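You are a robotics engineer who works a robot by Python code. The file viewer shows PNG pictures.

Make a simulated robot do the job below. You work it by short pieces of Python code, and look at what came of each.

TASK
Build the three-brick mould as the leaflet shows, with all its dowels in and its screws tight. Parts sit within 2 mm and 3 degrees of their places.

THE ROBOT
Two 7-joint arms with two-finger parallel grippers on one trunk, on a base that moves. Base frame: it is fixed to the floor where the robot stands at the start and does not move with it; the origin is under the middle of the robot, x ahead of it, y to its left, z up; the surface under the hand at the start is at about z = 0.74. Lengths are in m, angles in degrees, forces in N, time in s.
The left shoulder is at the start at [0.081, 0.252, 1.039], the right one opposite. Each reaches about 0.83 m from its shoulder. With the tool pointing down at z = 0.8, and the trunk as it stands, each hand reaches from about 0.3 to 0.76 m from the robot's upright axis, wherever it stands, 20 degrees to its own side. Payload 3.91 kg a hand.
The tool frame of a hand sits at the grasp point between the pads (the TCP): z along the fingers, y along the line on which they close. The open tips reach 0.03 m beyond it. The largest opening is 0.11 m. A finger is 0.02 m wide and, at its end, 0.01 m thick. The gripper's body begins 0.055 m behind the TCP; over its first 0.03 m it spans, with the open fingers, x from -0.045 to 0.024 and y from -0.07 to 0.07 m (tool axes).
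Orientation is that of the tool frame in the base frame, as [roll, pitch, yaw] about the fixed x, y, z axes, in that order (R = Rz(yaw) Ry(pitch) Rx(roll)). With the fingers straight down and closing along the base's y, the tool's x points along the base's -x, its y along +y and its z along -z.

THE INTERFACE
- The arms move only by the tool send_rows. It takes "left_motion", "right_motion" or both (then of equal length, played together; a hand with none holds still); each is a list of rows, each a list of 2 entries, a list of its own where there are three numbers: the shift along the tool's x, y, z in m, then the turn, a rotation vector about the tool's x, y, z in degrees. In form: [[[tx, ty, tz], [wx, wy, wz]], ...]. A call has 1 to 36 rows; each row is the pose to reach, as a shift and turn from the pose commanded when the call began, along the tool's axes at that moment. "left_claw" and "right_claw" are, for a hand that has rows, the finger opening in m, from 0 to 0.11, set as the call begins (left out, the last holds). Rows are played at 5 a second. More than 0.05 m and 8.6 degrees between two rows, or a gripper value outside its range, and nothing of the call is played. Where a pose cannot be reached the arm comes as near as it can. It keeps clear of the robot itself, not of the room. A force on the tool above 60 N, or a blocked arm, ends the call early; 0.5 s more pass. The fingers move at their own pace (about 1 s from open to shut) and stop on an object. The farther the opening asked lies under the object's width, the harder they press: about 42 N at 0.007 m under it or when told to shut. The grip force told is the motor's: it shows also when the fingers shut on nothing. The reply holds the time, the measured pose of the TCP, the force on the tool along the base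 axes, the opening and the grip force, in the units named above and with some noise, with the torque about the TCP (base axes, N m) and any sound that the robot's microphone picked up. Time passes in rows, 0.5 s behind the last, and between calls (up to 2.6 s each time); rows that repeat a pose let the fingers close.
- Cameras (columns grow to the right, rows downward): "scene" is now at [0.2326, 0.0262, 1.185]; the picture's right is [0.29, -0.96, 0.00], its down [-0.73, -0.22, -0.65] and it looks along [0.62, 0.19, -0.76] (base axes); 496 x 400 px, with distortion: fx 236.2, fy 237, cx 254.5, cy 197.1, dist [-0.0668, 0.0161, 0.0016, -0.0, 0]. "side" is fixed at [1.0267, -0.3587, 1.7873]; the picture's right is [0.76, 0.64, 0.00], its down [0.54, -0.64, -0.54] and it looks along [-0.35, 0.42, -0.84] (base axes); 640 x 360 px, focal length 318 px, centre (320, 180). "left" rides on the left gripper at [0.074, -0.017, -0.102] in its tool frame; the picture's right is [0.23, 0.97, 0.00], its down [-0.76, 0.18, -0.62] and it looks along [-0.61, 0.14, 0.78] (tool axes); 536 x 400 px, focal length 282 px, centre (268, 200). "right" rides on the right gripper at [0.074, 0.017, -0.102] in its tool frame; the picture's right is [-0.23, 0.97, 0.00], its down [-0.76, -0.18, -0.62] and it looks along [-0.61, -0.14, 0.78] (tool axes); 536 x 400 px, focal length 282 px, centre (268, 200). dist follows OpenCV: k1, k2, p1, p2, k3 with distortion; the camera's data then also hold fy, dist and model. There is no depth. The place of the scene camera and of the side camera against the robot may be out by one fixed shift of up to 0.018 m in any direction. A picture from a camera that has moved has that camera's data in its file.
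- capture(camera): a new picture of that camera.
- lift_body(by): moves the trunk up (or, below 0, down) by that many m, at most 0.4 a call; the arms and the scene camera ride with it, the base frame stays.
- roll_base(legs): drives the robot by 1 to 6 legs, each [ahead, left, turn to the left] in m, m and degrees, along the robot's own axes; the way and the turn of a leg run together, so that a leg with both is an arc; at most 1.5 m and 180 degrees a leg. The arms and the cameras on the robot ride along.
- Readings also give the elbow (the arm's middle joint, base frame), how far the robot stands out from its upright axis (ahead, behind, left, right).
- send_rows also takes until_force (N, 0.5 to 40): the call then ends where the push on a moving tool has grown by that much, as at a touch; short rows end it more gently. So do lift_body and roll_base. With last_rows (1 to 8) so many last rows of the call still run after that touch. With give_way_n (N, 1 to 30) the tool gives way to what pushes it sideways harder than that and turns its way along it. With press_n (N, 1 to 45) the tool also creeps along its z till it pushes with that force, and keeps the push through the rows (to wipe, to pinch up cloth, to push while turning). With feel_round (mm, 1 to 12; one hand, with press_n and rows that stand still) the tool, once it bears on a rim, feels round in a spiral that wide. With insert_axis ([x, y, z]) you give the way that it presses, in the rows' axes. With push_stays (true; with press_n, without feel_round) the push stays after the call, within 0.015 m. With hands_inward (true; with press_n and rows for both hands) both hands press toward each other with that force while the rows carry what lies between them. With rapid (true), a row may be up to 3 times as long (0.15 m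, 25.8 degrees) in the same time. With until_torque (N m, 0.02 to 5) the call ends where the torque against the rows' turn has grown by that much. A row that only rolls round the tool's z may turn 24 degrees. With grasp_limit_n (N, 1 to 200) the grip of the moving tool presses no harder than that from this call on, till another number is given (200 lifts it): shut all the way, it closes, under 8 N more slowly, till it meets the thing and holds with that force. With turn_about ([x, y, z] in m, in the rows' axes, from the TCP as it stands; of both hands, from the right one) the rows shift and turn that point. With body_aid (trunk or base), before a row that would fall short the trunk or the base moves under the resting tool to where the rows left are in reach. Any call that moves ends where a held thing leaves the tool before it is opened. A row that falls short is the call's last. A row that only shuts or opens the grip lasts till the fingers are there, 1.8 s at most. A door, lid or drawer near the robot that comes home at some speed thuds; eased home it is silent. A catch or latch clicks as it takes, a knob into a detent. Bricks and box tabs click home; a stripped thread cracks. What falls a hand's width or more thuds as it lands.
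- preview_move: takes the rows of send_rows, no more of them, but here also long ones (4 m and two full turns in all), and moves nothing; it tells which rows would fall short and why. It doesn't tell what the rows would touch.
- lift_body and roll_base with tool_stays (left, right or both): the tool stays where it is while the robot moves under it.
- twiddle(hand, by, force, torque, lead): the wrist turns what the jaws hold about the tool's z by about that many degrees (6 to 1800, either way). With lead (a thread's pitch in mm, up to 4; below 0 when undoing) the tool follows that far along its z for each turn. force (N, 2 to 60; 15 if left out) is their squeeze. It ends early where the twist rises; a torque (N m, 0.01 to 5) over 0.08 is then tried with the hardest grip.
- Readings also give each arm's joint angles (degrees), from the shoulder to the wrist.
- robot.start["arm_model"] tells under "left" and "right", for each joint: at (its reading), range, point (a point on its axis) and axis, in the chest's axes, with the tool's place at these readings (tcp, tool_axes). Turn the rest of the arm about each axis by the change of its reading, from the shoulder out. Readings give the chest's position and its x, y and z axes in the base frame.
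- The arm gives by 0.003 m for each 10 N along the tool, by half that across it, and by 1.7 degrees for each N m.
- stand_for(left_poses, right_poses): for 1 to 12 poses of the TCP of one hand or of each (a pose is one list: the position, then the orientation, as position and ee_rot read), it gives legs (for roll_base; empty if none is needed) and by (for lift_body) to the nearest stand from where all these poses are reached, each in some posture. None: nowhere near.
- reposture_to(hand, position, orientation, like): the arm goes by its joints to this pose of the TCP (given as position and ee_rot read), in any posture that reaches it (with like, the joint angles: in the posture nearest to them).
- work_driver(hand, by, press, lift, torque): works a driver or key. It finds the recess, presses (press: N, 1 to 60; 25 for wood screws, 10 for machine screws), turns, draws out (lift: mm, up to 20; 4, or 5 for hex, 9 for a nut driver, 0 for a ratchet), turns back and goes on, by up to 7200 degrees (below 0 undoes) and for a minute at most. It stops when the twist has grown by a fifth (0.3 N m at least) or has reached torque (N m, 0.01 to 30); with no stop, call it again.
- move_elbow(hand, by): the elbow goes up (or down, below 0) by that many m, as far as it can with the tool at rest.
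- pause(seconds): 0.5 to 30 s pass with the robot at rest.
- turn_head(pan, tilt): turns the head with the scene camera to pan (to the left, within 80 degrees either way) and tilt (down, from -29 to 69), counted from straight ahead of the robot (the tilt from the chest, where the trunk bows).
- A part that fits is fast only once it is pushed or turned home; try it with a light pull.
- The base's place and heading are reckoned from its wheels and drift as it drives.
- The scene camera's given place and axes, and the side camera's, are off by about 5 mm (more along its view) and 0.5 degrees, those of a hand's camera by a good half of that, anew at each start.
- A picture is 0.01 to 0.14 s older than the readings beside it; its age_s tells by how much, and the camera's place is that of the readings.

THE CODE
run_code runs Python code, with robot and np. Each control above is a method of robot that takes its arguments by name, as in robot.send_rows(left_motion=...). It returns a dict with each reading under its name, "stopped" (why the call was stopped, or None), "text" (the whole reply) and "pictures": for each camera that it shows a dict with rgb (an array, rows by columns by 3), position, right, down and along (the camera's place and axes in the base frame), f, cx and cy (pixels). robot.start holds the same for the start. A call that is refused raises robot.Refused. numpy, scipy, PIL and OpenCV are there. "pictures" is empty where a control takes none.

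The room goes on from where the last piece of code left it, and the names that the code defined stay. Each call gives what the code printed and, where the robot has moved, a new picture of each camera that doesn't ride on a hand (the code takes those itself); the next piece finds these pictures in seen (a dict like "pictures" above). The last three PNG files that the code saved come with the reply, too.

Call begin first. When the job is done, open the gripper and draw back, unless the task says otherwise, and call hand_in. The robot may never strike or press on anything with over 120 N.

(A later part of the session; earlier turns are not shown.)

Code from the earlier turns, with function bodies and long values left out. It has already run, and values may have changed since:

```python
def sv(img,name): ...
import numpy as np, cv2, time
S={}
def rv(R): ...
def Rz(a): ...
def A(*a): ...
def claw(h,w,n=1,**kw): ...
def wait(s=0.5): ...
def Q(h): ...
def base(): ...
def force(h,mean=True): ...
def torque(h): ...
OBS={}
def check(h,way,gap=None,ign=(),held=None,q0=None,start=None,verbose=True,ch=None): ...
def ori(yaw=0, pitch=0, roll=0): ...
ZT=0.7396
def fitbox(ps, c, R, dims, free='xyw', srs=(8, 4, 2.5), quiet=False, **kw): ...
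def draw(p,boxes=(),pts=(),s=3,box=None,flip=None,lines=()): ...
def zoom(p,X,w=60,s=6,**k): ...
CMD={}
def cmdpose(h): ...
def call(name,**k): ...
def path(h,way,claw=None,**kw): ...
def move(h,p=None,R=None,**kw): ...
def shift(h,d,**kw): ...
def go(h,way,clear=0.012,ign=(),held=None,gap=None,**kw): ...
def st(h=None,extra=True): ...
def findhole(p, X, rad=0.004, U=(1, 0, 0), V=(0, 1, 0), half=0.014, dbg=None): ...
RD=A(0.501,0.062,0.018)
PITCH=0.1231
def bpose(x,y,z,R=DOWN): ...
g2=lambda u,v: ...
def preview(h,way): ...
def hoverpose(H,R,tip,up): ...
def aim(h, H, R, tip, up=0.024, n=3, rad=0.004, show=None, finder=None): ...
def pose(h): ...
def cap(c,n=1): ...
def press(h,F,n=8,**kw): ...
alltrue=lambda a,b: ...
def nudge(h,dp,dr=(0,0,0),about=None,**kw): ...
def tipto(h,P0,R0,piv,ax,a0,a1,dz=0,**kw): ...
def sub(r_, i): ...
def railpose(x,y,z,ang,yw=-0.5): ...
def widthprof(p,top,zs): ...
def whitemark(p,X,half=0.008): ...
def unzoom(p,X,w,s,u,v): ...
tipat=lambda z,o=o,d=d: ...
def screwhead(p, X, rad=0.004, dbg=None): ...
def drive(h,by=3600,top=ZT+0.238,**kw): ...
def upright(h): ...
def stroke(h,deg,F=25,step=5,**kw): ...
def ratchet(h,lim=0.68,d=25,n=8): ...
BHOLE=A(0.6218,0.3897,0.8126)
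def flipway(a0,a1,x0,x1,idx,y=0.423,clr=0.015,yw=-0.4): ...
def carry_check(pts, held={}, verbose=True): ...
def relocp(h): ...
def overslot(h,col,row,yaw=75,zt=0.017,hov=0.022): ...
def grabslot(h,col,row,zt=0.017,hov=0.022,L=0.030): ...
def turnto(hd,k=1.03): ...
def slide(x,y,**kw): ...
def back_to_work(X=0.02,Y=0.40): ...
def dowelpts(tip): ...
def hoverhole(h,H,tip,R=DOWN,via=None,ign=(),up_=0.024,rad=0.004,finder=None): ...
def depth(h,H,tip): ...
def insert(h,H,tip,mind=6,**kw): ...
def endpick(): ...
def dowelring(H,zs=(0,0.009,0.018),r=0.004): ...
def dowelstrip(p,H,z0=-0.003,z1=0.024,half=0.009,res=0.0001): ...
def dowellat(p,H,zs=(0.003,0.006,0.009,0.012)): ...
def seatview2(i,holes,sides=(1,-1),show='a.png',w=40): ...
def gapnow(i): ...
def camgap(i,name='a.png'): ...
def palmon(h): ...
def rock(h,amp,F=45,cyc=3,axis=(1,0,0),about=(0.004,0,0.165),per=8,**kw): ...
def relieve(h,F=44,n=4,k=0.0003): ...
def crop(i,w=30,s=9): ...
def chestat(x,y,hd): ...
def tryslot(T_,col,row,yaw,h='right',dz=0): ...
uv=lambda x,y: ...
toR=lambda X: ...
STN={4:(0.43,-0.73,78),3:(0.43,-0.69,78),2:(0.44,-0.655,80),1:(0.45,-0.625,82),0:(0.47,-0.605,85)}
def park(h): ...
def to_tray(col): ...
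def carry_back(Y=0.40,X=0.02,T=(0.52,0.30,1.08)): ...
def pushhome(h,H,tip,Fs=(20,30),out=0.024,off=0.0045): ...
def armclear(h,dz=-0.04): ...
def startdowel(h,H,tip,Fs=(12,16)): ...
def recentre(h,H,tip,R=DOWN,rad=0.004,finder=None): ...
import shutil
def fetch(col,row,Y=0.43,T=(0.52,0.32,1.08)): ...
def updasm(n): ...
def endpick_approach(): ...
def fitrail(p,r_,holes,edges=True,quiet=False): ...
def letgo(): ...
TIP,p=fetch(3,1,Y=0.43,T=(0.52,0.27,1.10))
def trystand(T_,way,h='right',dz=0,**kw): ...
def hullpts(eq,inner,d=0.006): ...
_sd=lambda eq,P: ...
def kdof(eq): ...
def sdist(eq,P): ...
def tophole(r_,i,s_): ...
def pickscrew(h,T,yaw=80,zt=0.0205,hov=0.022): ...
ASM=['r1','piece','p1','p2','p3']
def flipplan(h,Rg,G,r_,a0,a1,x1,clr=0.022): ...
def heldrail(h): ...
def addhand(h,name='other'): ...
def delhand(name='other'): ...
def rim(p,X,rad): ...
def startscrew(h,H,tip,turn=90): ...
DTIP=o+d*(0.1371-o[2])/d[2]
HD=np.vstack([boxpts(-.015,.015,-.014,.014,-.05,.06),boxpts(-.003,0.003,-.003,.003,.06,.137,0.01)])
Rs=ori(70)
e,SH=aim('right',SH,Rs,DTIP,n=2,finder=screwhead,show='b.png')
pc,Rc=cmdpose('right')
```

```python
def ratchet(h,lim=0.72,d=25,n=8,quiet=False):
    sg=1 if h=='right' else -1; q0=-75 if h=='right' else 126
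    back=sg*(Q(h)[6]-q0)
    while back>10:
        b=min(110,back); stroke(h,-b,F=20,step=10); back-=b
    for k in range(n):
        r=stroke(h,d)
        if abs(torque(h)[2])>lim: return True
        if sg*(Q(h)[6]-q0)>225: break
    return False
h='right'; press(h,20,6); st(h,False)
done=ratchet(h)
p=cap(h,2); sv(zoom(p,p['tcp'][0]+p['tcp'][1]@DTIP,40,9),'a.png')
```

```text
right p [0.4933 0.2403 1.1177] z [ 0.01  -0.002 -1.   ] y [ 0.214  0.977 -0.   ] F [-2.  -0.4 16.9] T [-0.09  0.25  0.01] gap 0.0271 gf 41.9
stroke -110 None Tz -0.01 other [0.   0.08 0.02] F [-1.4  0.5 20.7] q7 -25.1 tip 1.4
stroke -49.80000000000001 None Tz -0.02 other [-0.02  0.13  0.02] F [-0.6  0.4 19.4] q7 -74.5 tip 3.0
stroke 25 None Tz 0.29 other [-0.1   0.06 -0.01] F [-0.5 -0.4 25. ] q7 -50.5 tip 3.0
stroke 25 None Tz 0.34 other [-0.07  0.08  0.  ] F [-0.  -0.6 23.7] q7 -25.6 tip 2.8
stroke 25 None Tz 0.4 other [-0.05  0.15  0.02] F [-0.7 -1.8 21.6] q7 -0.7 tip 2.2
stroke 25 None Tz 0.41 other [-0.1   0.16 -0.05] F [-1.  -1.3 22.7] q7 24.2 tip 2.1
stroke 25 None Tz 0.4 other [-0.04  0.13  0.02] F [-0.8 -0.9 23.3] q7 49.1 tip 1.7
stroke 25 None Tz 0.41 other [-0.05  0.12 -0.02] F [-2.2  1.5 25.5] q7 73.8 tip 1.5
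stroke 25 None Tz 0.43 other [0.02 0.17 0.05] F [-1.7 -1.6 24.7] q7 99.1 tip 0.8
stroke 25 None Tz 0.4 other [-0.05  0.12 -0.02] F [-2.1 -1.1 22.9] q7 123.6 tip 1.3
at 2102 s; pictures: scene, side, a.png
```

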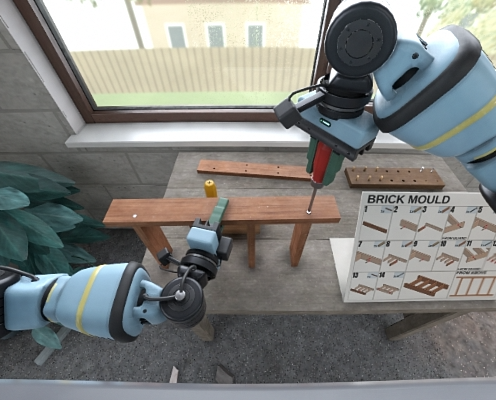

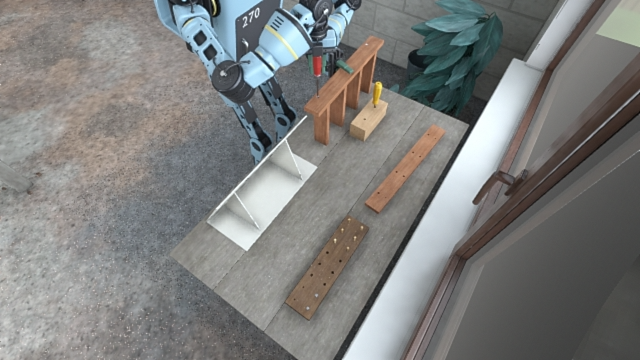

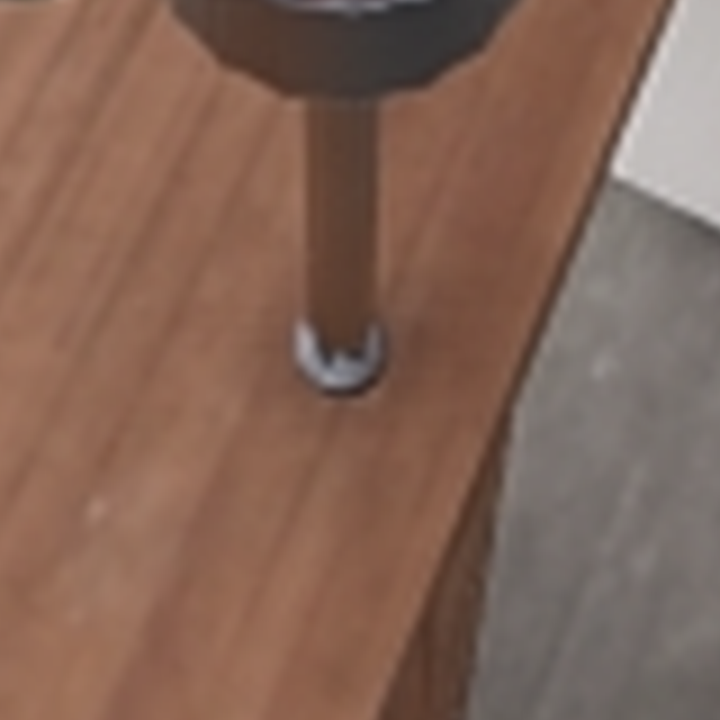

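```python
for k in range(5):
    done=ratchet(h,lim=0.66,d=20,n=10)
    if done: break
p=cap(h,2); sv(zoom(p,p['tcp'][0]+p['tcp'][1]@DTIP,40,9),'a.png')
```

```text
stroke -110 None Tz -0.03 other [-0.06  0.09  0.02] F [-1.1 -1.  19.5] q7 15.0 tip 1.1
stroke -88.6 None Tz -0.01 other [-0.1   0.15  0.02] F [-1.1 -0.2 19. ] q7 -73.1 tip 1.7
stroke 20 None Tz 0.4 other [-0.07  0.13  0.03] F [-1.1 -0.5 26.3] q7 -54.2 tip 1.6
stroke 20 None Tz 0.43 other [-0.01  0.14  0.04] F [-1.4 -1.1 25.9] q7 -34.2 tip 1.5
stroke 20 None Tz 0.37 other [-0.05  0.11 -0.02] F [-1.  -0.5 23.4] q7 -14.1 tip 2.2
stroke 20 None Tz 0.41 other [-0.05  0.11  0.02] F [-1.6 -1.3 21.9] q7 5.5 tip 0.8
stroke 20 None Tz 0.44 other [-0.04  0.1   0.06] F [-1.1 -1.3 26.1] q7 25.6 tip 0.7
stroke 20 None Tz 0.43 other [-0.07  0.07 -0.02] F [-0.7 -1.5 24.9] q7 45.7 tip 0.6
stroke 20 None Tz 0.36 other [-0.08  0.15 -0.04] F [-1.7 -1.2 22.8] q7 65.6 tip 0.2
stroke 20 None Tz 0.47 other [-0.05  0.1  -0.01] F [-1.9 -0.8 22.9] q7 85.0 tip 1.8
stroke 20 None Tz 0.43 other [-0.04  0.13  0.02] F [-2.7 -1.9 23.8] q7 105.1 tip 1.7
stroke 20 None Tz 0.41 other [-0.04  0.19  0.  ] F [-2.8 -0.5 25.7] q7 125.3 tip 1.3
stroke -110 None Tz -0.01 other [-0.04  0.09  0.03] F [-1.4 -1.1 17.6] q7 16.6 tip 0.9
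stroke -90.30000000000001 None Tz 0.03 other [-0.02  0.13  0.01] F [-0.5  0.1 19.5] q7 -73.4 tip 0.6
stroke 20 None Tz 0.41 other [-0.05  0.1  -0.03] F [-1.  -0.2 23.3] q7 -54.8 tip 0.6
stroke 20 None Tz 0.41 other [-0.05  0.08  0.03] F [-0.9 -0.1 21.9] q7 -34.8 tip -0.3
stroke 20 None Tz 0.46 other [-0.04  0.1   0.06] F [-1.6 -0.4 24.9] q7 -14.9 tip 0.6
stroke 20 None Tz 0.44 other [-0.05  0.1   0.05] F [-1.5 -1.1 25.3] q7 5.2 tip 0.5
stroke 20 None Tz 0.49 other [-0.09  0.13 -0.01] F [-0.5 -0.1 26. ] q7 24.8 tip 0.1
stroke 20 None Tz 0.44 other [-0.04  0.16  0.  ] F [-1.1  0.1 24.6] q7 44.7 tip -0.0
stroke 20 None Tz 0.45 other [-0.07  0.07  0.02] F [-1.6 -1.1 26.2] q7 65.1 tip -0.1
stroke 20 None Tz 0.29 other [ 0.01  0.19 -0.01] F [-2.  -1.  23.2] q7 84.7 tip -0.2
stroke 20 None Tz 0.46 other [-0.08  0.07  0.  ] F [-1.1 -0.9 25.3] q7 104.9 tip -0.3
stroke 20 None Tz 0.51 other [-0.04  0.11  0.06] F [-2.6 -1.2 21.9] q7 124.7 tip 1.0
stroke -110 None Tz -0.04 other [-0.01  0.08  0.07] F [-0.9 -0.7 18.7] q7 16.3 tip -1.1
stroke -89.69999999999999 None Tz -0.05 other [-0.07  0.13 -0.01] F [-1.4 -0.1 19.2] q7 -73.0 tip -0.7
stroke 20 None Tz 0.48 other [-0.04  0.06  0.02] F [-0.8  0.8 23.4] q7 -54.7 tip -0.7
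stroke 20 None Tz 0.46 other [-0.05  0.12 -0.02] F [-1.5  0.7 22.9] q7 -34.3 tip -0.9
stroke 20 None Tz 0.48 other [-0.04  0.14  0.06] F [-1.4 -0.9 24.1] q7 -14.6 tip -1.0
stroke 20 None Tz 0.43 other [-0.04  0.13  0.01] F [-0.7 -1.3 25. ] q7 5.6 tip -1.3
stroke 20 None Tz 0.46 other [-0.03  0.12  0.05] F [-1.3 -1.4 25.1] q7 25.2 tip -1.1
stroke 20 None Tz 0.47 other [-0.05  0.17 -0.02] F [-0.6 -0.5 25. ] q7 45.0 tip -1.8
stroke 20 None Tz 0.48 other [ 0.02  0.17 -0.02] F [-0.5 -1.5 24.1] q7 65.3 tip -1.9
stroke 20 None Tz 0.5 other [-0.07  0.12 -0.02] F [-2.1 -0.9 25. ] q7 85.2 tip -2.0
stroke 20 None Tz 0.51 other [-0.05  0.12  0.  ] F [-1.8 -1.7 25.5] q7 105.1 tip -2.1
stroke 20 None Tz 0.47 other [-0.06  0.12 -0.06] F [-1.5 -0.9 24. ] q7 124.9 tip -1.3
stroke -110 None Tz -0.02 other [-0.07  0.16  0.02] F [-1.1  0.2 18.7] q7 16.8 tip -1.0
stroke -89.9 None Tz 0.01 other [-0.05  0.11 -0.02] F [-1.7  0.5 18.6] q7 -72.8 tip -1.2
stroke 20 None Tz 0.47 other [-0.06  0.1   0.03] F [-0.7  0.  22.7] q7 -54.4 tip -1.5
stroke 20 None Tz 0.4 other [-0.    0.13  0.05] F [-1.7  0.2 25.3] q7 -34.3 tip -1.3
stroke 20 None Tz 0.42 other [-0.1   0.07 -0.03] F [-1.1 -0.9 26.3] q7 -14.6 tip -1.4
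stroke 20 None Tz 0.43 other [-0.03  0.16 -0.02] F [-0.5 -0.9 24.7] q7 5.7 tip -1.5
stroke 20 None Tz 0.48 other [-0.05  0.11  0.03] F [-1.7 -1.6 22.5] q7 25.2 tip -1.4
stroke 20 None Tz 0.47 other [-0.07  0.09 -0.03] F [-0.5 -1.3 23.4] q7 45.4 tip -2.3
stroke 20 None Tz 0.46 other [-0.01  0.1  -0.13] F [-0.4 -0.2 23.5] q7 65.1 tip -1.6
stroke 20 None Tz 0.45 other [-0.03  0.17 -0.01] F [-0.7 -1.2 23.5] q7 85.0 tip -1.8
stroke 20 None Tz 0.47 other [-0.03  0.09 -0.02] F [-1.7 -2.  21.9] q7 105.1 tip -1.9
stroke 20 None Tz 0.62 other [-0.06  0.11 -0.02] F [-1.6 -0.5 26.2] q7 124.9 tip -2.0
stroke -110 None Tz -0.03 other [-0.06  0.12  0.01] F [-1.9 -0.8 17.9] q7 16.4 tip -3.2
stroke -89.9 None Tz 0.0 other [-0.05  0.09  0.04] F [-1.9  0.3 18. ] q7 -72.8 tip -1.8
stroke 20 None Tz 0.8 other [-0.    0.28 -0.04] F [-1.2 -0.1 23.8] q7 -54.6 tip -1.4
at 2180 s; pictures: scene, side, a.png
```

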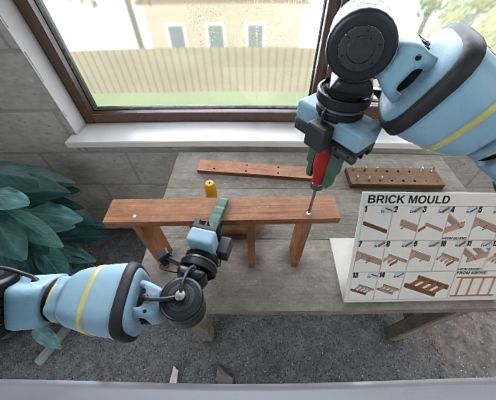

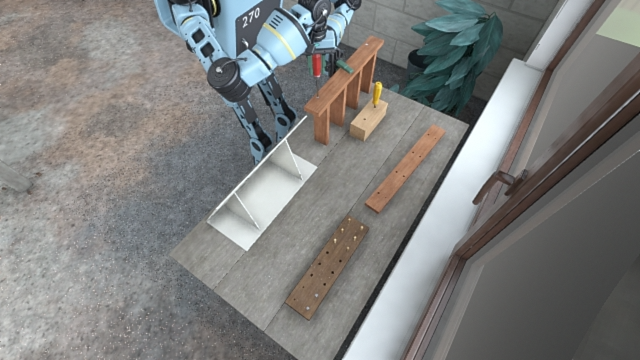

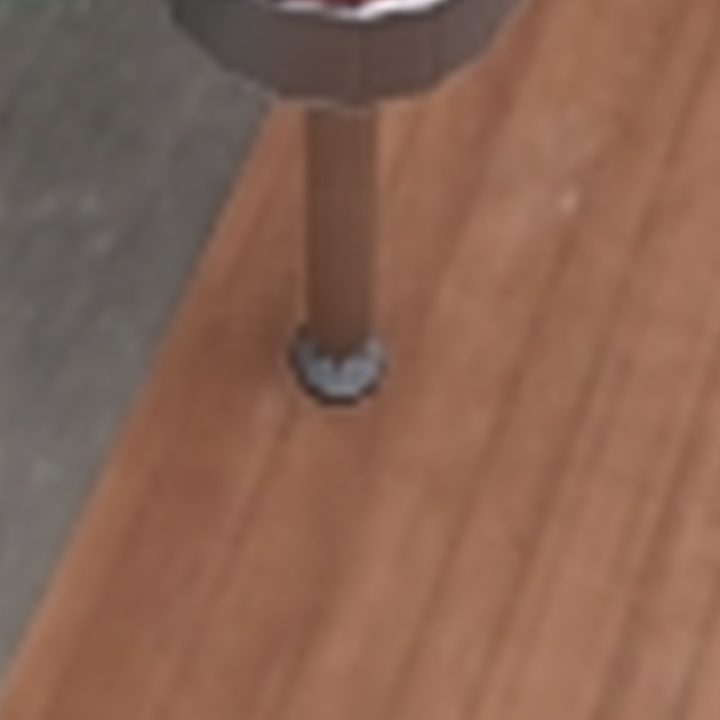

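```python
def tighten(h,goal=1.03):
    for k in range(8):
        r=stroke(h,5)
        if abs(torque(h)[2])>=goal: break
    T_=abs(torque(h)[2])
    stroke(h,-20,F=10,step=5); press(h,3,5); CMD[h]=None
    shift(h,[0,0,0.006],step=0.002,hold=1); shift(h,[0,0,0.035],step=0.01,hold=1); st(h,False); return T_
print('final torque',tighten(h))
p=cap(h,3); X=A(SH[0],SH[1],ZT+0.238); sv(zoom(p,X,40,9),'a.png')
```

```text
stroke 5 None Tz 0.63 other [-0.18 -0.23 -0.13] F [-1.2  0.3 24.5] q7 -49.8 tip -2.4
stroke 5 None Tz 1.01 other [-0.06  0.03 -0.08] F [-2.3 -0.5 25.1] q7 -44.5 tip -3.6
stroke 5 None Tz 0.29 other [-0.14 -0.24  0.19] F [-0.5  1.7 13.7] q7 -39.9 tip -1.8
stroke 5 None Tz 1.13 other [ 0.05  0.47 -0.65] F [ 0.5 -1.3 19.1] q7 -34.7 tip -4.0
stroke -20 None Tz -0.05 other [-0.09  0.04 -0.02] F [-1.2  1.5  9.5] q7 -52.8 tip -4.2
right p [0.4899 0.24   1.1491] z [ 0.011 -0.007 -1.   ] y [-0.811 -0.585 -0.005] F [ 0.4  0.6 -0.8] T [-0.01 -0.    0.  ] gap 0.0269 gf 41.9
final torque 1.1299999999999981
at 2188 s; pictures: scene, side, a.png
```

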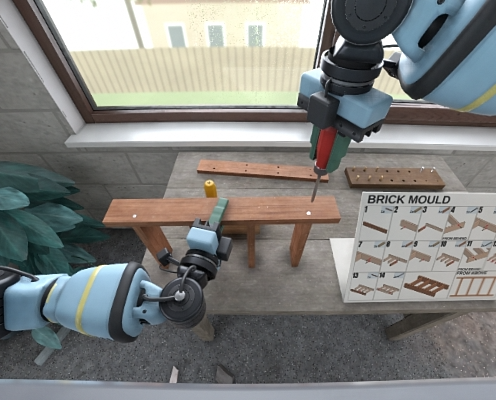

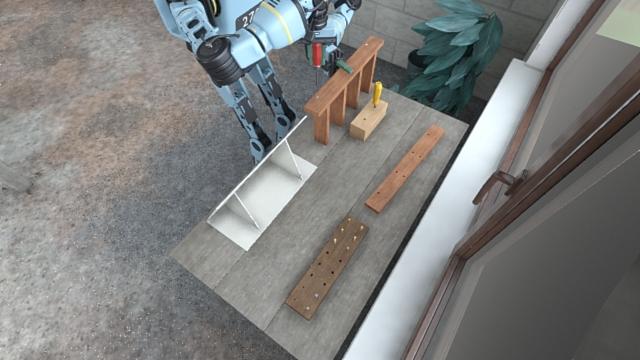

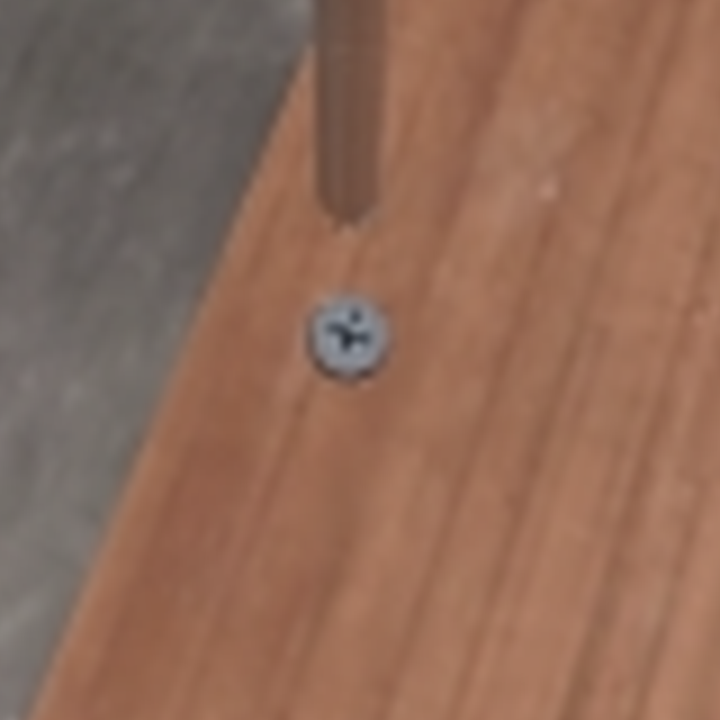

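```python
OBS.pop('screw',None)
def driver_over_block(h='right',Rd=ori(89.5)):
    Ph=hoverpose(BHOLE,Rd,DTIP,0.022); pc,Rc=cmdpose(h)
    go(h,[(A(pc[0],pc[1],1.17),Rc),(A(0.55,0.29,1.17),Rd),(A(Ph[0],Ph[1],1.16),Rd),(Ph,Rd)],held=HD,ign=('drivers',),clear=0.008); st(h)
    e,Hh=aim(h,BHOLE,Rd,DTIP,n=2,rad=0.005); nudge(h,A(e[0],e[1],0),hold=1)
    e,Hh=aim(h,BHOLE,Rd,DTIP,n=2,rad=0.005,show='a.png'); nudge(h,A(e[0],e[1],0)*0.8,hold=1)
driver_over_block()
```

```text
right p [0.622  0.3901 0.9685] z [-0.002 -0.003 -1.   ] y [-1.     0.003  0.002] F [-0.6 -0.2 -1.1] T [-0.    0.02 -0.02] gap 0.0269 gf 41.8
    q [99.5, -4.1, -91.8, 46.9, 86.4, -85.1, -38.5] elbow [0.409 0.172 1.189]
  hole [0.6229 0.3883 0.8126] d 9.8 q 0.67 hole-tip [  0.5  -1.6 -19.5] tilt [ 0.19 -0.15 -0.28]
  hole [0.6254 0.3886 0.8126] d 10.1 q 0.67 hole-tip [  0.8  -1.3 -18.3] tilt [ 0.18 -0.1  -0.32]
  hole [0.6245 0.389  0.8126] d 9.9 q 0.67 hole-tip [  0.9  -0.4 -18. ] tilt [ 0.07 -0.04 -0.27]
  hole [0.6244 0.3886 0.8126] d 10.2 q 0.66 hole-tip [  0.9  -0.7 -15.8] tilt [ 0.19 -0.13 -0.2 ]
at 2194 s; pictures: scene, side, a.png
```

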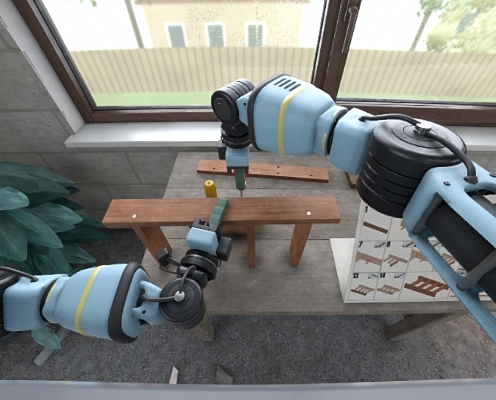

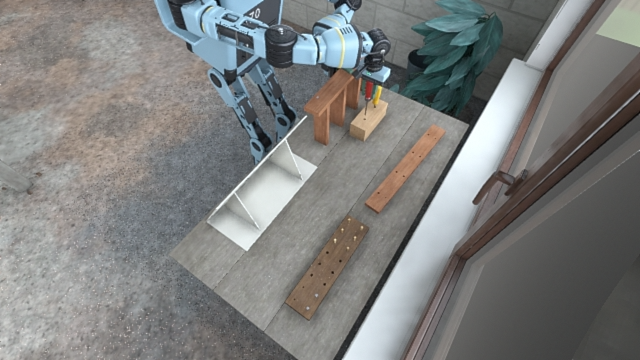

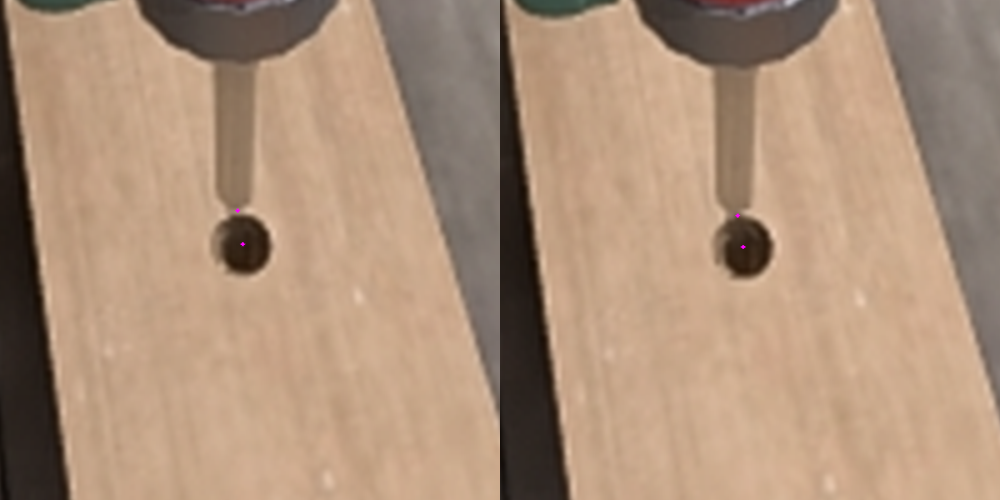

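```python
def driver_home(h='right'):
    pc,Rc=cmdpose(h)
    r=move(h,A(pc[0],pc[1],0.877),Rc,step=0.004,until_force=4); st(h,False)
    assert r['stopped'] and pose(h)[0][2]<0.888
    claw(h,0.05,2); pc,Rc=cmdpose(h)
    go(h,[(A(pc[0],pc[1],1.07),Rc)],ign=('drivers',),clear=0.008,step=0.015)
driver_home()
go('right',[(A(0.57,0.28,1.11),ori(45)),bpose(0.45,-0.25,1.17)]); delhand()
for k in ASM: OBS.pop(k,None)
shift('left',[0,0,0.022],step=0.005,hold=2); st('left',False)
slide(-0.03,0.36,tool_stays='left'); print(base())
rn=heldrail('left'); tp=pose('left')
_,way,HB=flipplan('left',tp[1],tp[0],rn,180,90,0.475)
print(check('left',way,held=HB)); print(preview('left',way))
```

```text
stopped: stopped in row 23 (right hand): the force on the tool changed by as much as was asked
right p [0.6217 0.3893 0.8809] z [-0.002 -0.003 -1.   ] y [-1.     0.005  0.002] F [ 0.5 -0.7  0. ] T [-0.03  0.06  0.03] gap 0.0269 gf 41.4
left p [0.4976 0.4257 0.9898] z [ 0.972 -0.236  0.   ] y [-0.001 -0.003  1.   ] F [-0.   0.  -9.6] T [0.04 0.11 0.  ] gap 0.0181 gf 42.0
[-0.0311  0.3583  0.0302]
  check left ikfail 0 q [ 73.  20. -81.  73.  71. -67. -38.] [('table/held', 0.022), ('table/fing', 0.03), ('block/body', 0.039), ('leaflet/held', 0.044)]
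(np.float64(0.02177903638618206), 0, array([ 73.2306,  20.223 , -81.3228,  73.4725,  70.9825, -66.8941, -37.7916]))
every row is in reach
at 2211 s; pictures: scene, side
```

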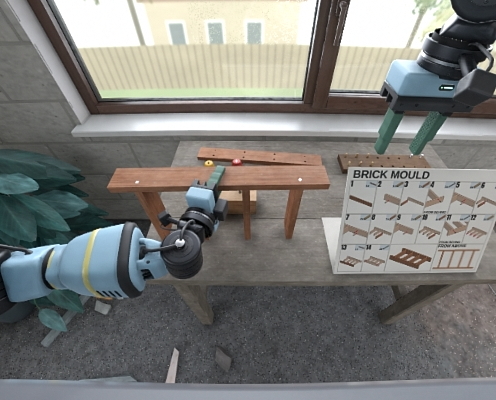

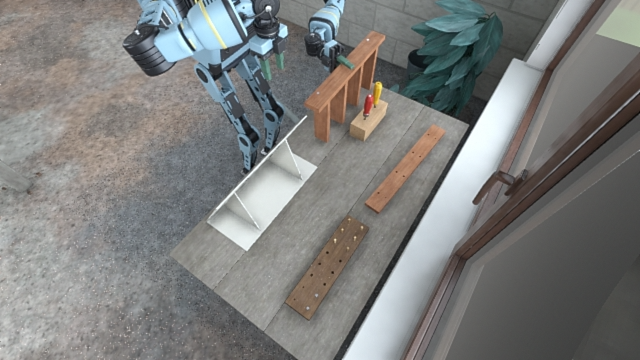

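```python
yw=0.2; _,way,HB=flipplan('left',tp[1],tp[0],rn,180,90,0.469)
r=path('left',way,hold=3,step=0.015,astep=4); st('left',False); assert not r['stopped']
r=shift('left',[0,0,-0.028],step=0.002,until_force=6); wait(0.5); st('left',False)
for k in range(4):
    if force('left')[2]<-2.0: nudge('left',A(0,0,-0.0007),hold=2); wait(0.5); st('left',False)
rn=heldrail('left'); print(rn[0],rv(rn[1]@railpose(0,0,0,90,0)[1].T))
claw('left',0.024,2); wait(1.0); st('left',False)
```

```text
left p [0.4692 0.4245 0.8006] z [ 0.004 -0.255 -0.967] y [1.    0.001 0.003] F [ 0.  -0.1 -9.9] T [ 0.03 -0.71 -0.01] gap 0.0181 gf 42.6
  stopped: stopped in row 15 (left hand): the force on the tool changed by as much as was asked
left p [0.4694 0.4255 0.7789] z [ 0.001 -0.254 -0.967] y [1.    0.002 0.   ] F [ 0.3  0.6 -8.3] T [ 0.11 -0.67 -0.02] gap 0.0181 gf 41.6
left p [0.4693 0.4257 0.7789] z [ 0.001 -0.254 -0.967] y [1.    0.002 0.   ] F [-0.1 -1.4 -6.3] T [ 0.15 -0.67  0.02] gap 0.0181 gf 42.3
left p [0.4693 0.4258 0.7789] z [-0.001 -0.254 -0.967] y [ 1.     0.002 -0.002] F [ 0.5 -0.2 -2.4] T [ 0.13 -0.64  0.  ] gap 0.0181 gf 42.3
left p [0.4693 0.4258 0.7789] z [-0.001 -0.254 -0.967] y [ 1.     0.002 -0.002] F [ 0.5  0.1 -2.7] T [ 0.12 -0.65 -0.05] gap 0.0181 gf 41.4
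left p [0.4693 0.4258 0.7789] z [-0.001 -0.254 -0.967] y [ 1.     0.002 -0.002] F [1.  0.4 0.2] T [ 0.14 -0.64 -0.04] gap 0.0181 gf 41.9
[0.4693 0.4232 0.7707] [0.0999 0.0968 0.1302]
left p [0.4691 0.4256 0.7771] z [-0.001 -0.252 -0.968] y [ 1.     0.002 -0.002] F [-0.  -0.1  0.2] T [-0.03 -0.02  0.01] gap 0.024 gf 0.0
at 2232 s; pictures: scene, side
```

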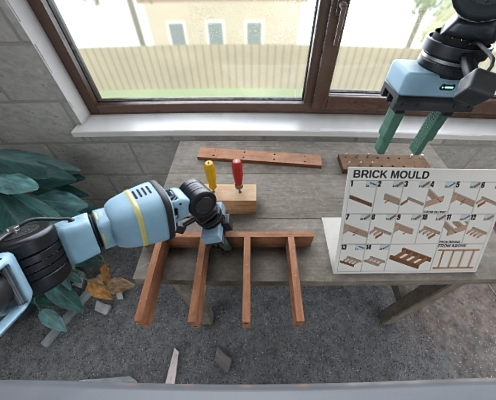

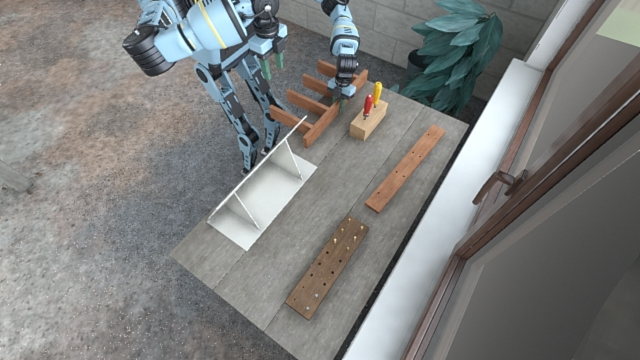

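```python
claw('left',0.045,2); r1=(A(0.4693,0.4232,ZT+0.031),railpose(0,0,0,90,0.13)[1],RD); updasm(4)
pc,Rc=cmdpose('left'); go('left',[(pc-Rc[:,2]*0.09,Rc)],ign=('r1','table'),step=0.012)
go('left',[(A(0.47,0.44,1.0),ori(-45,0,-5)),(A(0.50,0.44,1.10),ori(-15))])
slide(-0.12,0.34); call('lift_body',by=1.17-S['chest position'][2]); print(base(),S['chest position'])
go('left',[(A(0.45,0.42,1.03),ori(-15))]); p=relocp('left')
r1=fitbox([p],*r1,'xyw'); updasm(4); yw=rv(r1[1]@railpose(0,0,0,90,0)[1].T)[2]; print('yaw',yw)
bB=sub(r1,0); Gp=r1[0]+r1[1]@A(1.5*PITCH,0,0.208); Rg=Rz(yw)@ori(0,90,0); print(Gp)
way=[(A(0.39,0.60,1.02),ori(0,25,0)),(A(0.33,0.61,0.93),ori(0,65,0)),(Gp+A(0.01,0,0.075),Rg)]
go('left',way,claw=0.05); st()
p=cap('left',2); bb_=fitbox([p],*bB,'y',loose=alltrue); sv(draw(p,boxes=[r1,bB],s=2),'a.png')
```

```text
[-0.1239  0.3422 -0.1698] [0.0053, 0.3107, 1.1651]
  !! left off its aim by [ 0.6  0.4 -3.4] 0.2 F [ 0.6 -0.1 -0.3]
  coarse z 33.6 ang 0.00 [ 1.  1. -0.]
  loc left n 237 inl 228 med 0.06 d [-0.24 -0.44  0.18  0.03 -0.01  0.12]
  drift [ 0.9 -0.7  0.1]
  box c [0.4709 0.4251 0.7706] rv [-69.13 -69.52  69.52] dims [0.501 0.062 0.018] n 340 med 0.16 sd [0.04 0.3  0.02]
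yaw 0.31826867720406815
[0.2619 0.6086 0.7706]
left p [0.2725 0.6072 0.8469] z [ 1.     0.003 -0.001] y [-0.003  1.    -0.005] F [-0.  1. -1.] T [0.02 0.02 0.05] gap 0.0496 gf 0.1
    q [54.1, 62.2, -94.7, 126.9, -66.3, -81.5, 114.2] elbow [0.025 0.874 0.998]
right p [0.3312 0.0903 1.1089] z [ 0.002  0.009 -1.   ] y [-0.001  1.     0.009] F [-0.2 -0.9  0. ] T [ 0.02 -0.03 -0.02] gap 0.0497 gf 0.0
    q [112.9, 48.4, -61.5, 109.9, 98.5, -115.3, 63.1] elbow [ 0.18  -0.14   1.158]
  box c [0.3509 0.6065 0.7706] rv [90.    0.25  0.25] dims [0.22  0.062 0.018] n 6 med 0.31 sd [0.09]
at 2246 s; pictures: scene, side, a.png
```

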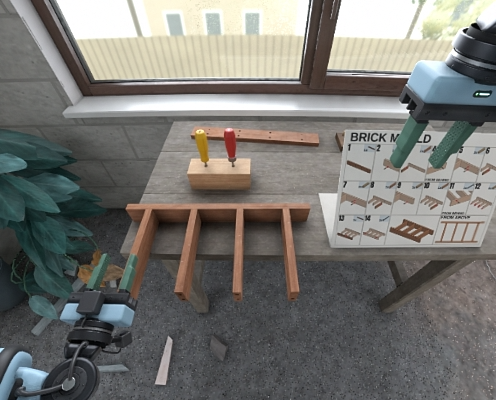

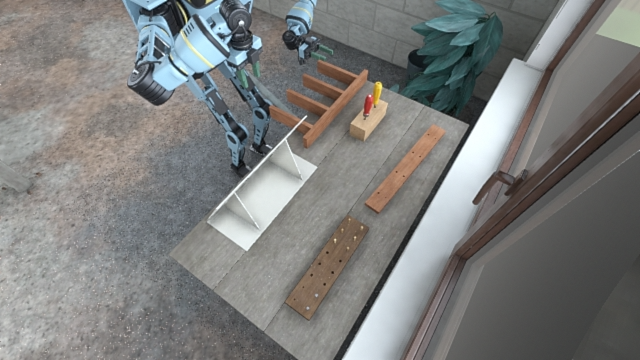

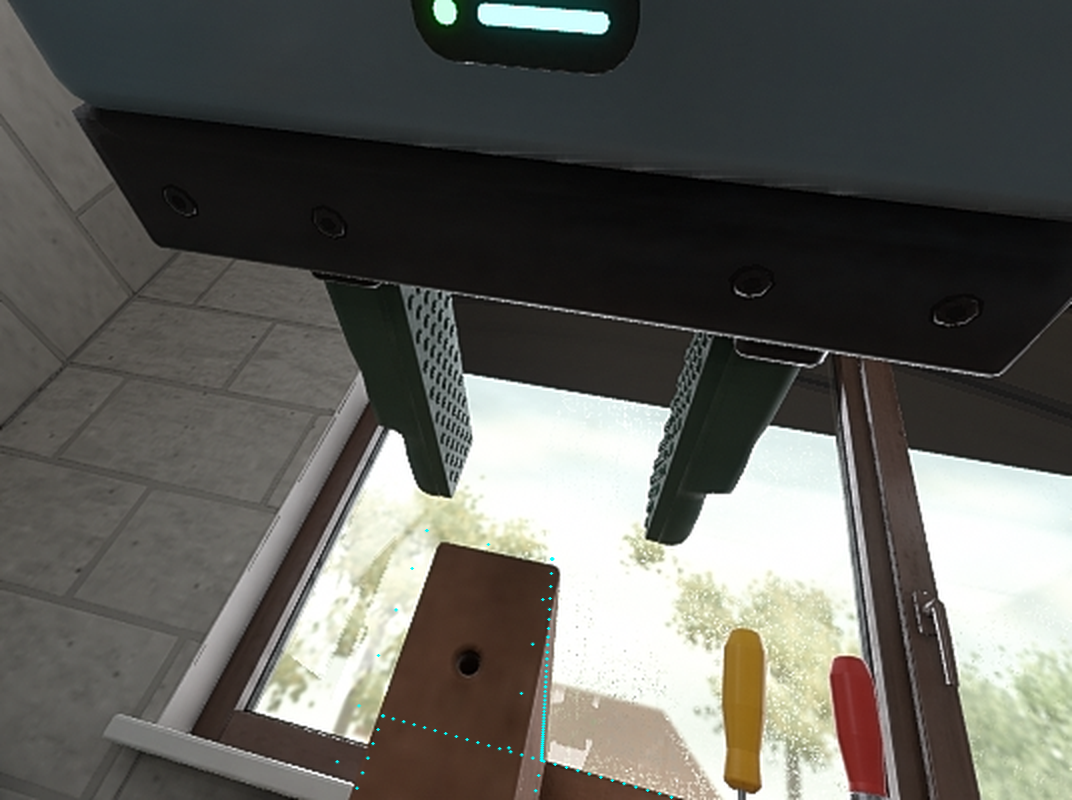

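```python
Gp[1]=0.6068
r=move('left',Gp+A(0,0,0.045),Rg,step=0.012); r=move('left',Gp,Rg,step=0.005,until_force=2.0)
assert not r['stopped']
claw('left',0,2); wait(0.5); st('left',False)
P0,R0_=cmdpose('left'); ax=Rz(yw)@A(0,1,0); piv=r1[0]+Rz(yw)@A(0.009,1.5*PITCH,-0.031+0.0005)
for a0,a1 in((0,10),(10,30),(30,55),(55,78),(78,88),(88,89.6)):
    r=tipto('left',P0,R0_,piv,ax,a0,a1)
    if r['stopped'] or np.linalg.norm(force('left'))>20 or np.linalg.norm(torque('left'))>1.5: break
```

```text
left p [0.2627 0.6064 0.7714] z [ 1.     0.006 -0.002] y [-0.006  1.    -0.005] F [ 0.4  0.8 -0.3] T [-0.36  0.02 -0.12] gap 0.0175 gf 42.3
10 left p [0.2706 0.6065 0.8069] z [ 0.984  0.006 -0.177] y [-0.007  1.    -0.004] F [-0.2  0.2 -4.2] T [-0.31  0.2  -0.01] gap 0.0175 gf 41.8
30 left p [0.3051 0.6057 0.8742] z [ 0.871  0.005 -0.491] y [-0.003  1.     0.006] F [-0.4  0.5 -4.6] T [-0.45  0.27 -0.05] gap 0.0175 gf 42.1
55 left p [0.3787 0.6073 0.9358] z [ 0.576  0.009 -0.817] y [-0.012  1.     0.003] F [-0.2 -0.2 -4.8] T [-0.59  0.33 -0.28] gap 0.0175 gf 41.8
78 left p [0.4635 0.6074 0.9596] z [ 0.211  0.007 -0.977] y [-0.011  1.     0.005] F [ 0.2  1.  -4.1] T [-0.54  0.29 -0.23] gap 0.0175 gf 42.2
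88 left p [0.5005 0.6085 0.958 ] z [ 0.044  0.006 -0.999] y [-0.008  1.     0.005] F [-0.   1.1 -4.1] T [-0.53  0.24 -0.16] gap 0.0175 gf 42.5
89.6 left p [0.5076 0.6077 0.9587] z [ 0.01   0.005 -1.   ] y [-0.01   1.     0.005] F [ 0.5  1.7 -3.5] T [-0.57  0.17  0.04] gap 0.0175 gf 42.1
at 2262 s; pictures: scene, side
```

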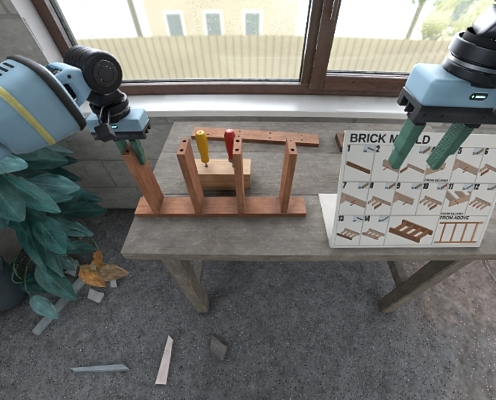

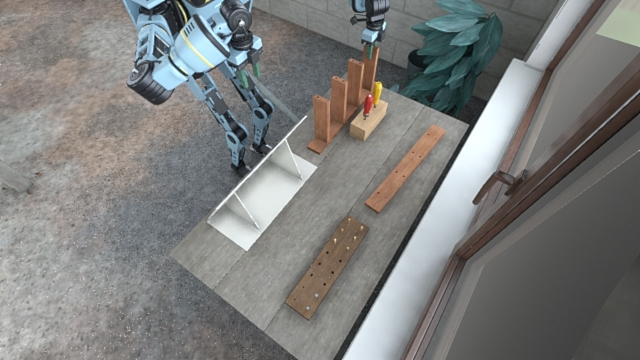

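```python
nudge('left',A(0.001,0,-0.001),hold=2); claw('left',0.05,2)
r1=(A(0.5105,0.424,ZT+0.009),Rz(90+yw),RD); updasm(4)
pc,Rc=cmdpose('left')
go('left',[(pc+A(0,0,0.08),Rc)],ign=('piece',),step=0.015)
go('left',[(A(0.42,0.64,1.10),ori(0)),bpose(0.40,0.33,1.12)])
to_tray(2); overslot('right',2,0,yaw=80); TIP=grabslot('right',2,0); print(TIP); shutil.copy('a.png','pick.png')
p=carry_back(Y=0.43,X=-0.02,T=(0.52,0.33,1.12))
def fitcomb(p,r_,holes=None):
    M=[];O=[]
    for i,s_ in (holes or [(i,s_) for i in range(4) for s_ in(1,-1)]):
        if (i,s_) in FILLED: continue
        small=i in(0,3) and s_<0
        f=findhole(p,tophole(r_,i,s_),0.0015 if small else 0.004,half=0.011)
        if f and f[2]>0.55 and abs(f[1]-(0.0014 if small else 0.0041))<0.0005: M.append(A((1.5-i)*PITCH,0.016*s_,0.229)); O.append(f[0])
    if not M: print('  comb: no holes'); return r_
    M=np.array(M);O=np.array(O); R=r_[1]
    if np.ptp(M[:,0])>0.1:
        a=(M-M.mean(0))@R.T; b_=O-O.mean(0); R=Rz(np.degrees(np.arctan2((a[:,0]*b_[:,1]-a[:,1]*b_[:,0]).sum(),(a[:,:2]*b_[:,:2]).sum())))@R
    c=O.mean(0)-R@M.mean(0); c[2]=r_[0][2]; print('  comb',c,'yaw %.2f'%rv(R)[2],'holes',len(M)); return (c,R,RD)
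FILLED=set(); r1=fitcomb(p,r1); updasm(4); sv(draw(p,boxes=[r1]+[sub(r1,i) for i in range(4)],s=2),'a.png')
```

```text
carry [(('right', 'leaflet'), 0.067), (('left', 'leaflet'), 0.068), (('right', 'p3'), 0.112), (('right', 'p2'), 0.112)]
  coarse z 32.3 ang 0.00 [ 2. 12. -0.]
  loc right n 321 inl 312 med 0.06 d [-0.31 -0.9  -0.36  0.04 -0.13  0.33]
  drift [1.  7.9 0.3]
  coarse z 33.6 ang -0.75 [ 1. -1. -0.]
  loc right n 323 inl 319 med 0.04 d [ 0.38  0.51 -0.48  0.   -0.02  0.2 ]
  drift [-4.   2.9 -0.6]
Traceback (most recent call last):
  File "code220", line 6, in <module>
    to_tray(2); overslot('right',2,0,yaw=80); TIP=grabslot('right',2,0); print(TIP); shutil.copy('a.png','pick.png')
    ~~~~~~~^^^
  File "code159", line 10, in to_tray
    if Y>-0.72: turnto(hd); slide(X,Y); relocp('right')
                            ~~~~~^^^^^
  File "code123", line 7, in slide
    def slide(x,y,**kw): return goto(x,y,base()[2],**kw)
                                ~~~~^^^^^^^^^^^^^^^^^^^^
RuntimeError: base stopped: stopped in leg 1: the robot was blocked (the scanner: something stands in the base's way); the commanded pose is now the measured one
at 2292 s; pictures: scene, side
```

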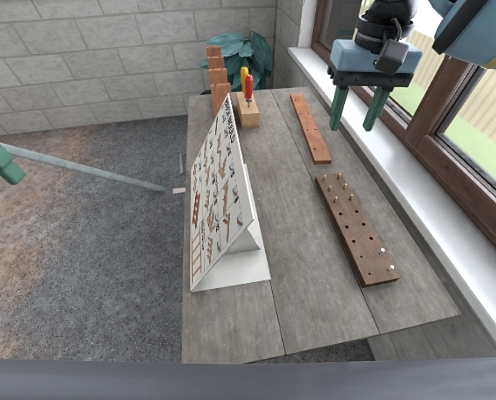

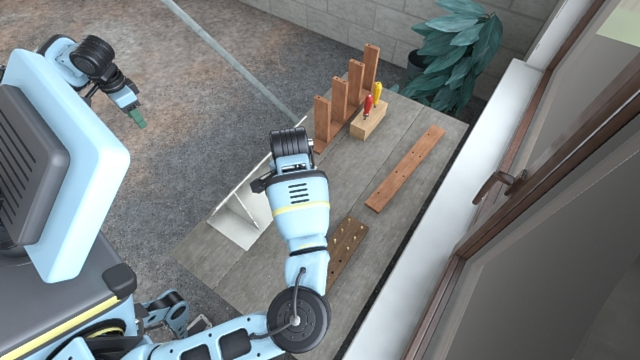

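```python
print(S['text']); relocp('right'); b=base(); print(b)
for c_ in(2,1,0): print(c_,[tryslot(tuple(b),c_,r_,80) for r_ in(0,1)])
```

```text
clock: 2292.5
left_position: [0.2211, -0.3072, 1.12]
left_ee_rot: [179.7, 0.0, -108.3]
left_force: [0.2, -0.8, -0.2]
left_torque: [-0.01, -0.03, 0.02]
left_finger_gap: 0.0497
left_grip_force: 0.1
left_joint angles: [128.6, 67.2, -77.4, 118.3, 107.2, -109.6, 54.7]
left_elbow: [-0.0432, -0.4187, 1.1987]
right_position: [0.7551, -0.3336, 1.099]
right_ee_rot: [179.7, 0.0, -108.4]
right_force: [-0.1, 0.3, 0.0]
right_torque: [0.01, -0.01, 0.02]
right_finger_gap: 0.0497
right_grip_force: 0.2
right_joint angles: [125.7, 33.6, -83.1, 87.0, 98.6, -103.1, 54.9]
right_elbow: [0.9083, -0.5951, 1.2151]
trunk travel left (down, up): [-0.418, 0.096]
robot x, y, heading: [0.4083, -0.7909, 71.4]
stands out: [0.594, 0.283, 0.619, 0.483]
chest position: [0.4208, -0.7524, 1.1648]
chest axes: [[0.2869, 0.8607, -0.4205], [-0.9487, 0.3162, 0.0], [0.133, 0.3989, 0.9073]]
head pan, tilt: [0.0, 50.0]
stops so far: 3, the hardest at 91 N
stopped in leg 1: the robot was blocked (the scanner: something stands in the base's way); the commanded pose is now the measured one
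  coarse z 34.0 ang 0.00 [ 1. -0. -0.]
  loc right n 323 inl 319 med 0.05 d [-0.96 -1.06 -0.17  0.1  -0.09  0.01]
  drift [ 0.2 -1.1  0. ]
[ 0.4379 -0.6844 79.7922]
2 [(np.float64(0.031), 0, np.float64(57.0)), (np.float64(0.031), 0, np.float64(52.0))]
1 [(np.float64(0.031), 0, np.float64(30.0)), (np.float64(0.031), 1, np.float64(11.0))]
0 [(np.float64(0.031), 10, np.float64(5.0)), (np.float64(0.031), 13, np.float64(3.0))]
at 2292 s; pictures: none, as the robot has not moved
```

```python
STN[2]=(0.43,-0.70,86); STN[1]=(0.44,-0.70,96); STN[0]=(0.45,-0.70,106)
for c_ in(2,1,0): print(c_,[tryslot(STN[c_],c_,r_,90) for r_ in(0,1)])
overslot('right',2,0,yaw=80); TIP=grabslot('right',2,0); print(TIP); shutil.copy('a.png','pick.png')
p=carry_back(Y=0.43,X=-0.02,T=(0.52,0.33,1.12))
def fitcomb(p,r_,holes=None):
    M=[];O=[]
    for i,s_ in (holes or [(i,s_) for i in range(4) for s_ in(1,-1)]):
        if (i,s_) in FILLED: continue
        small=i in(0,3) and s_<0
        f=findhole(p,tophole(r_,i,s_),0.0015 if small else 0.004,half=0.011)
        if f and f[2]>0.55 and abs(f[1]-(0.0014 if small else 0.0041))<0.0005: M.append(A((1.5-i)*PITCH,0.016*s_,0.229)); O.append(f[0])
    if not M: print('  comb: no holes'); return r_
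    M=np.array(M);O=np.array(O); R=r_[1]
    if np.ptp(M[:,0])>0.1:
        a=(M-M.mean(0))@R.T; b_=O-O.mean(0); R=Rz(np.degrees(np.arctan2((a[:,0]*b_[:,1]-a[:,1]*b_[:,0]).sum(),(a[:,:2]*b_[:,:2]).sum())))@R
    c=O.mean(0)-R@M.mean(0); c[2]=r_[0][2]; print('  comb',c,'yaw %.2f'%rv(R)[2],'holes',len(M)); return (c,R,RD)
FILLED=set(); r1=fitcomb(p,r1); updasm(4); sv(draw(p,boxes=[r1]+[sub(r1,i) for i in range(4)],s=2),'a.png')
```

```text
2 [(np.float64(0.031), 0, np.float64(61.0)), (np.float64(0.031), 0, np.float64(56.0))]
1 [(np.float64(0.031), 0, np.float64(61.0)), (np.float64(0.031), 0, np.float64(56.0))]
0 [(np.float64(0.016), 0, np.float64(58.0)), (np.float64(0.019), 0, np.float64(53.0))]
  servo err [-1.6  0.  -1. ] [0.06 0.43 0.01] 118
  servo err [ 0.2 -0.2  0.1] [-0.05 -0.1   0.01] 117
  top in tool [ 0.  -0.3 16.4] n 87
right p [ 0.797  -0.1142  0.801 ] z [-0.003  0.001 -1.   ] y [-0.985  0.172  0.003] F [-0.3  0.2  0.5] T [-0.01  0.07  0.  ] gap 0.0064 gf 41.6
right p [ 0.7973 -0.1133  0.8174] z [-0.002 -0.001 -1.   ] y [-0.985  0.174  0.002] F [ 0.4 -0.5  0.4] T [ 0.02  0.01 -0.05] gap 0.0064 gf 42.2
right p [ 0.7965 -0.1136  0.8791] z [-0.003  0.001 -1.   ] y [-0.985  0.174  0.003] F [-0.3 -0.4  0.3] T [-0.02  0.01 -0.02] gap 0.0064 gf 42.1
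[0.     0.     0.0464]
  carry [(('left', 'leaflet'), 0.068), (('right', 'leaflet'), 0.069), (('left', 'piece'), 0.112), (('left', 'p1'), 0.112)]
  coarse z 33.5 ang 0.75 [ 1.  5. -0.]
  loc right n 301 inl 300 med 0.05 d [-0.87  0.29  0.42 -0.04 -0.07 -0.13]
  drift [ 0.5 -1.8  0.6]
base [-0.0282  0.4307 -0.5461]
  coarse z 21.8 ang 0.75 [-1.  1. -0.]
  loc right n 200 inl 186 med 0.08 d [ 0.43  1.03  0.03 -0.13  0.04 -0.37]
  drift [-1.2 -2.5  0.4]
  comb [0.5106 0.4257 0.7486] yaw 90.11 holes 5
at 2326 s; pictures: scene, side, pick.png, a.png
```

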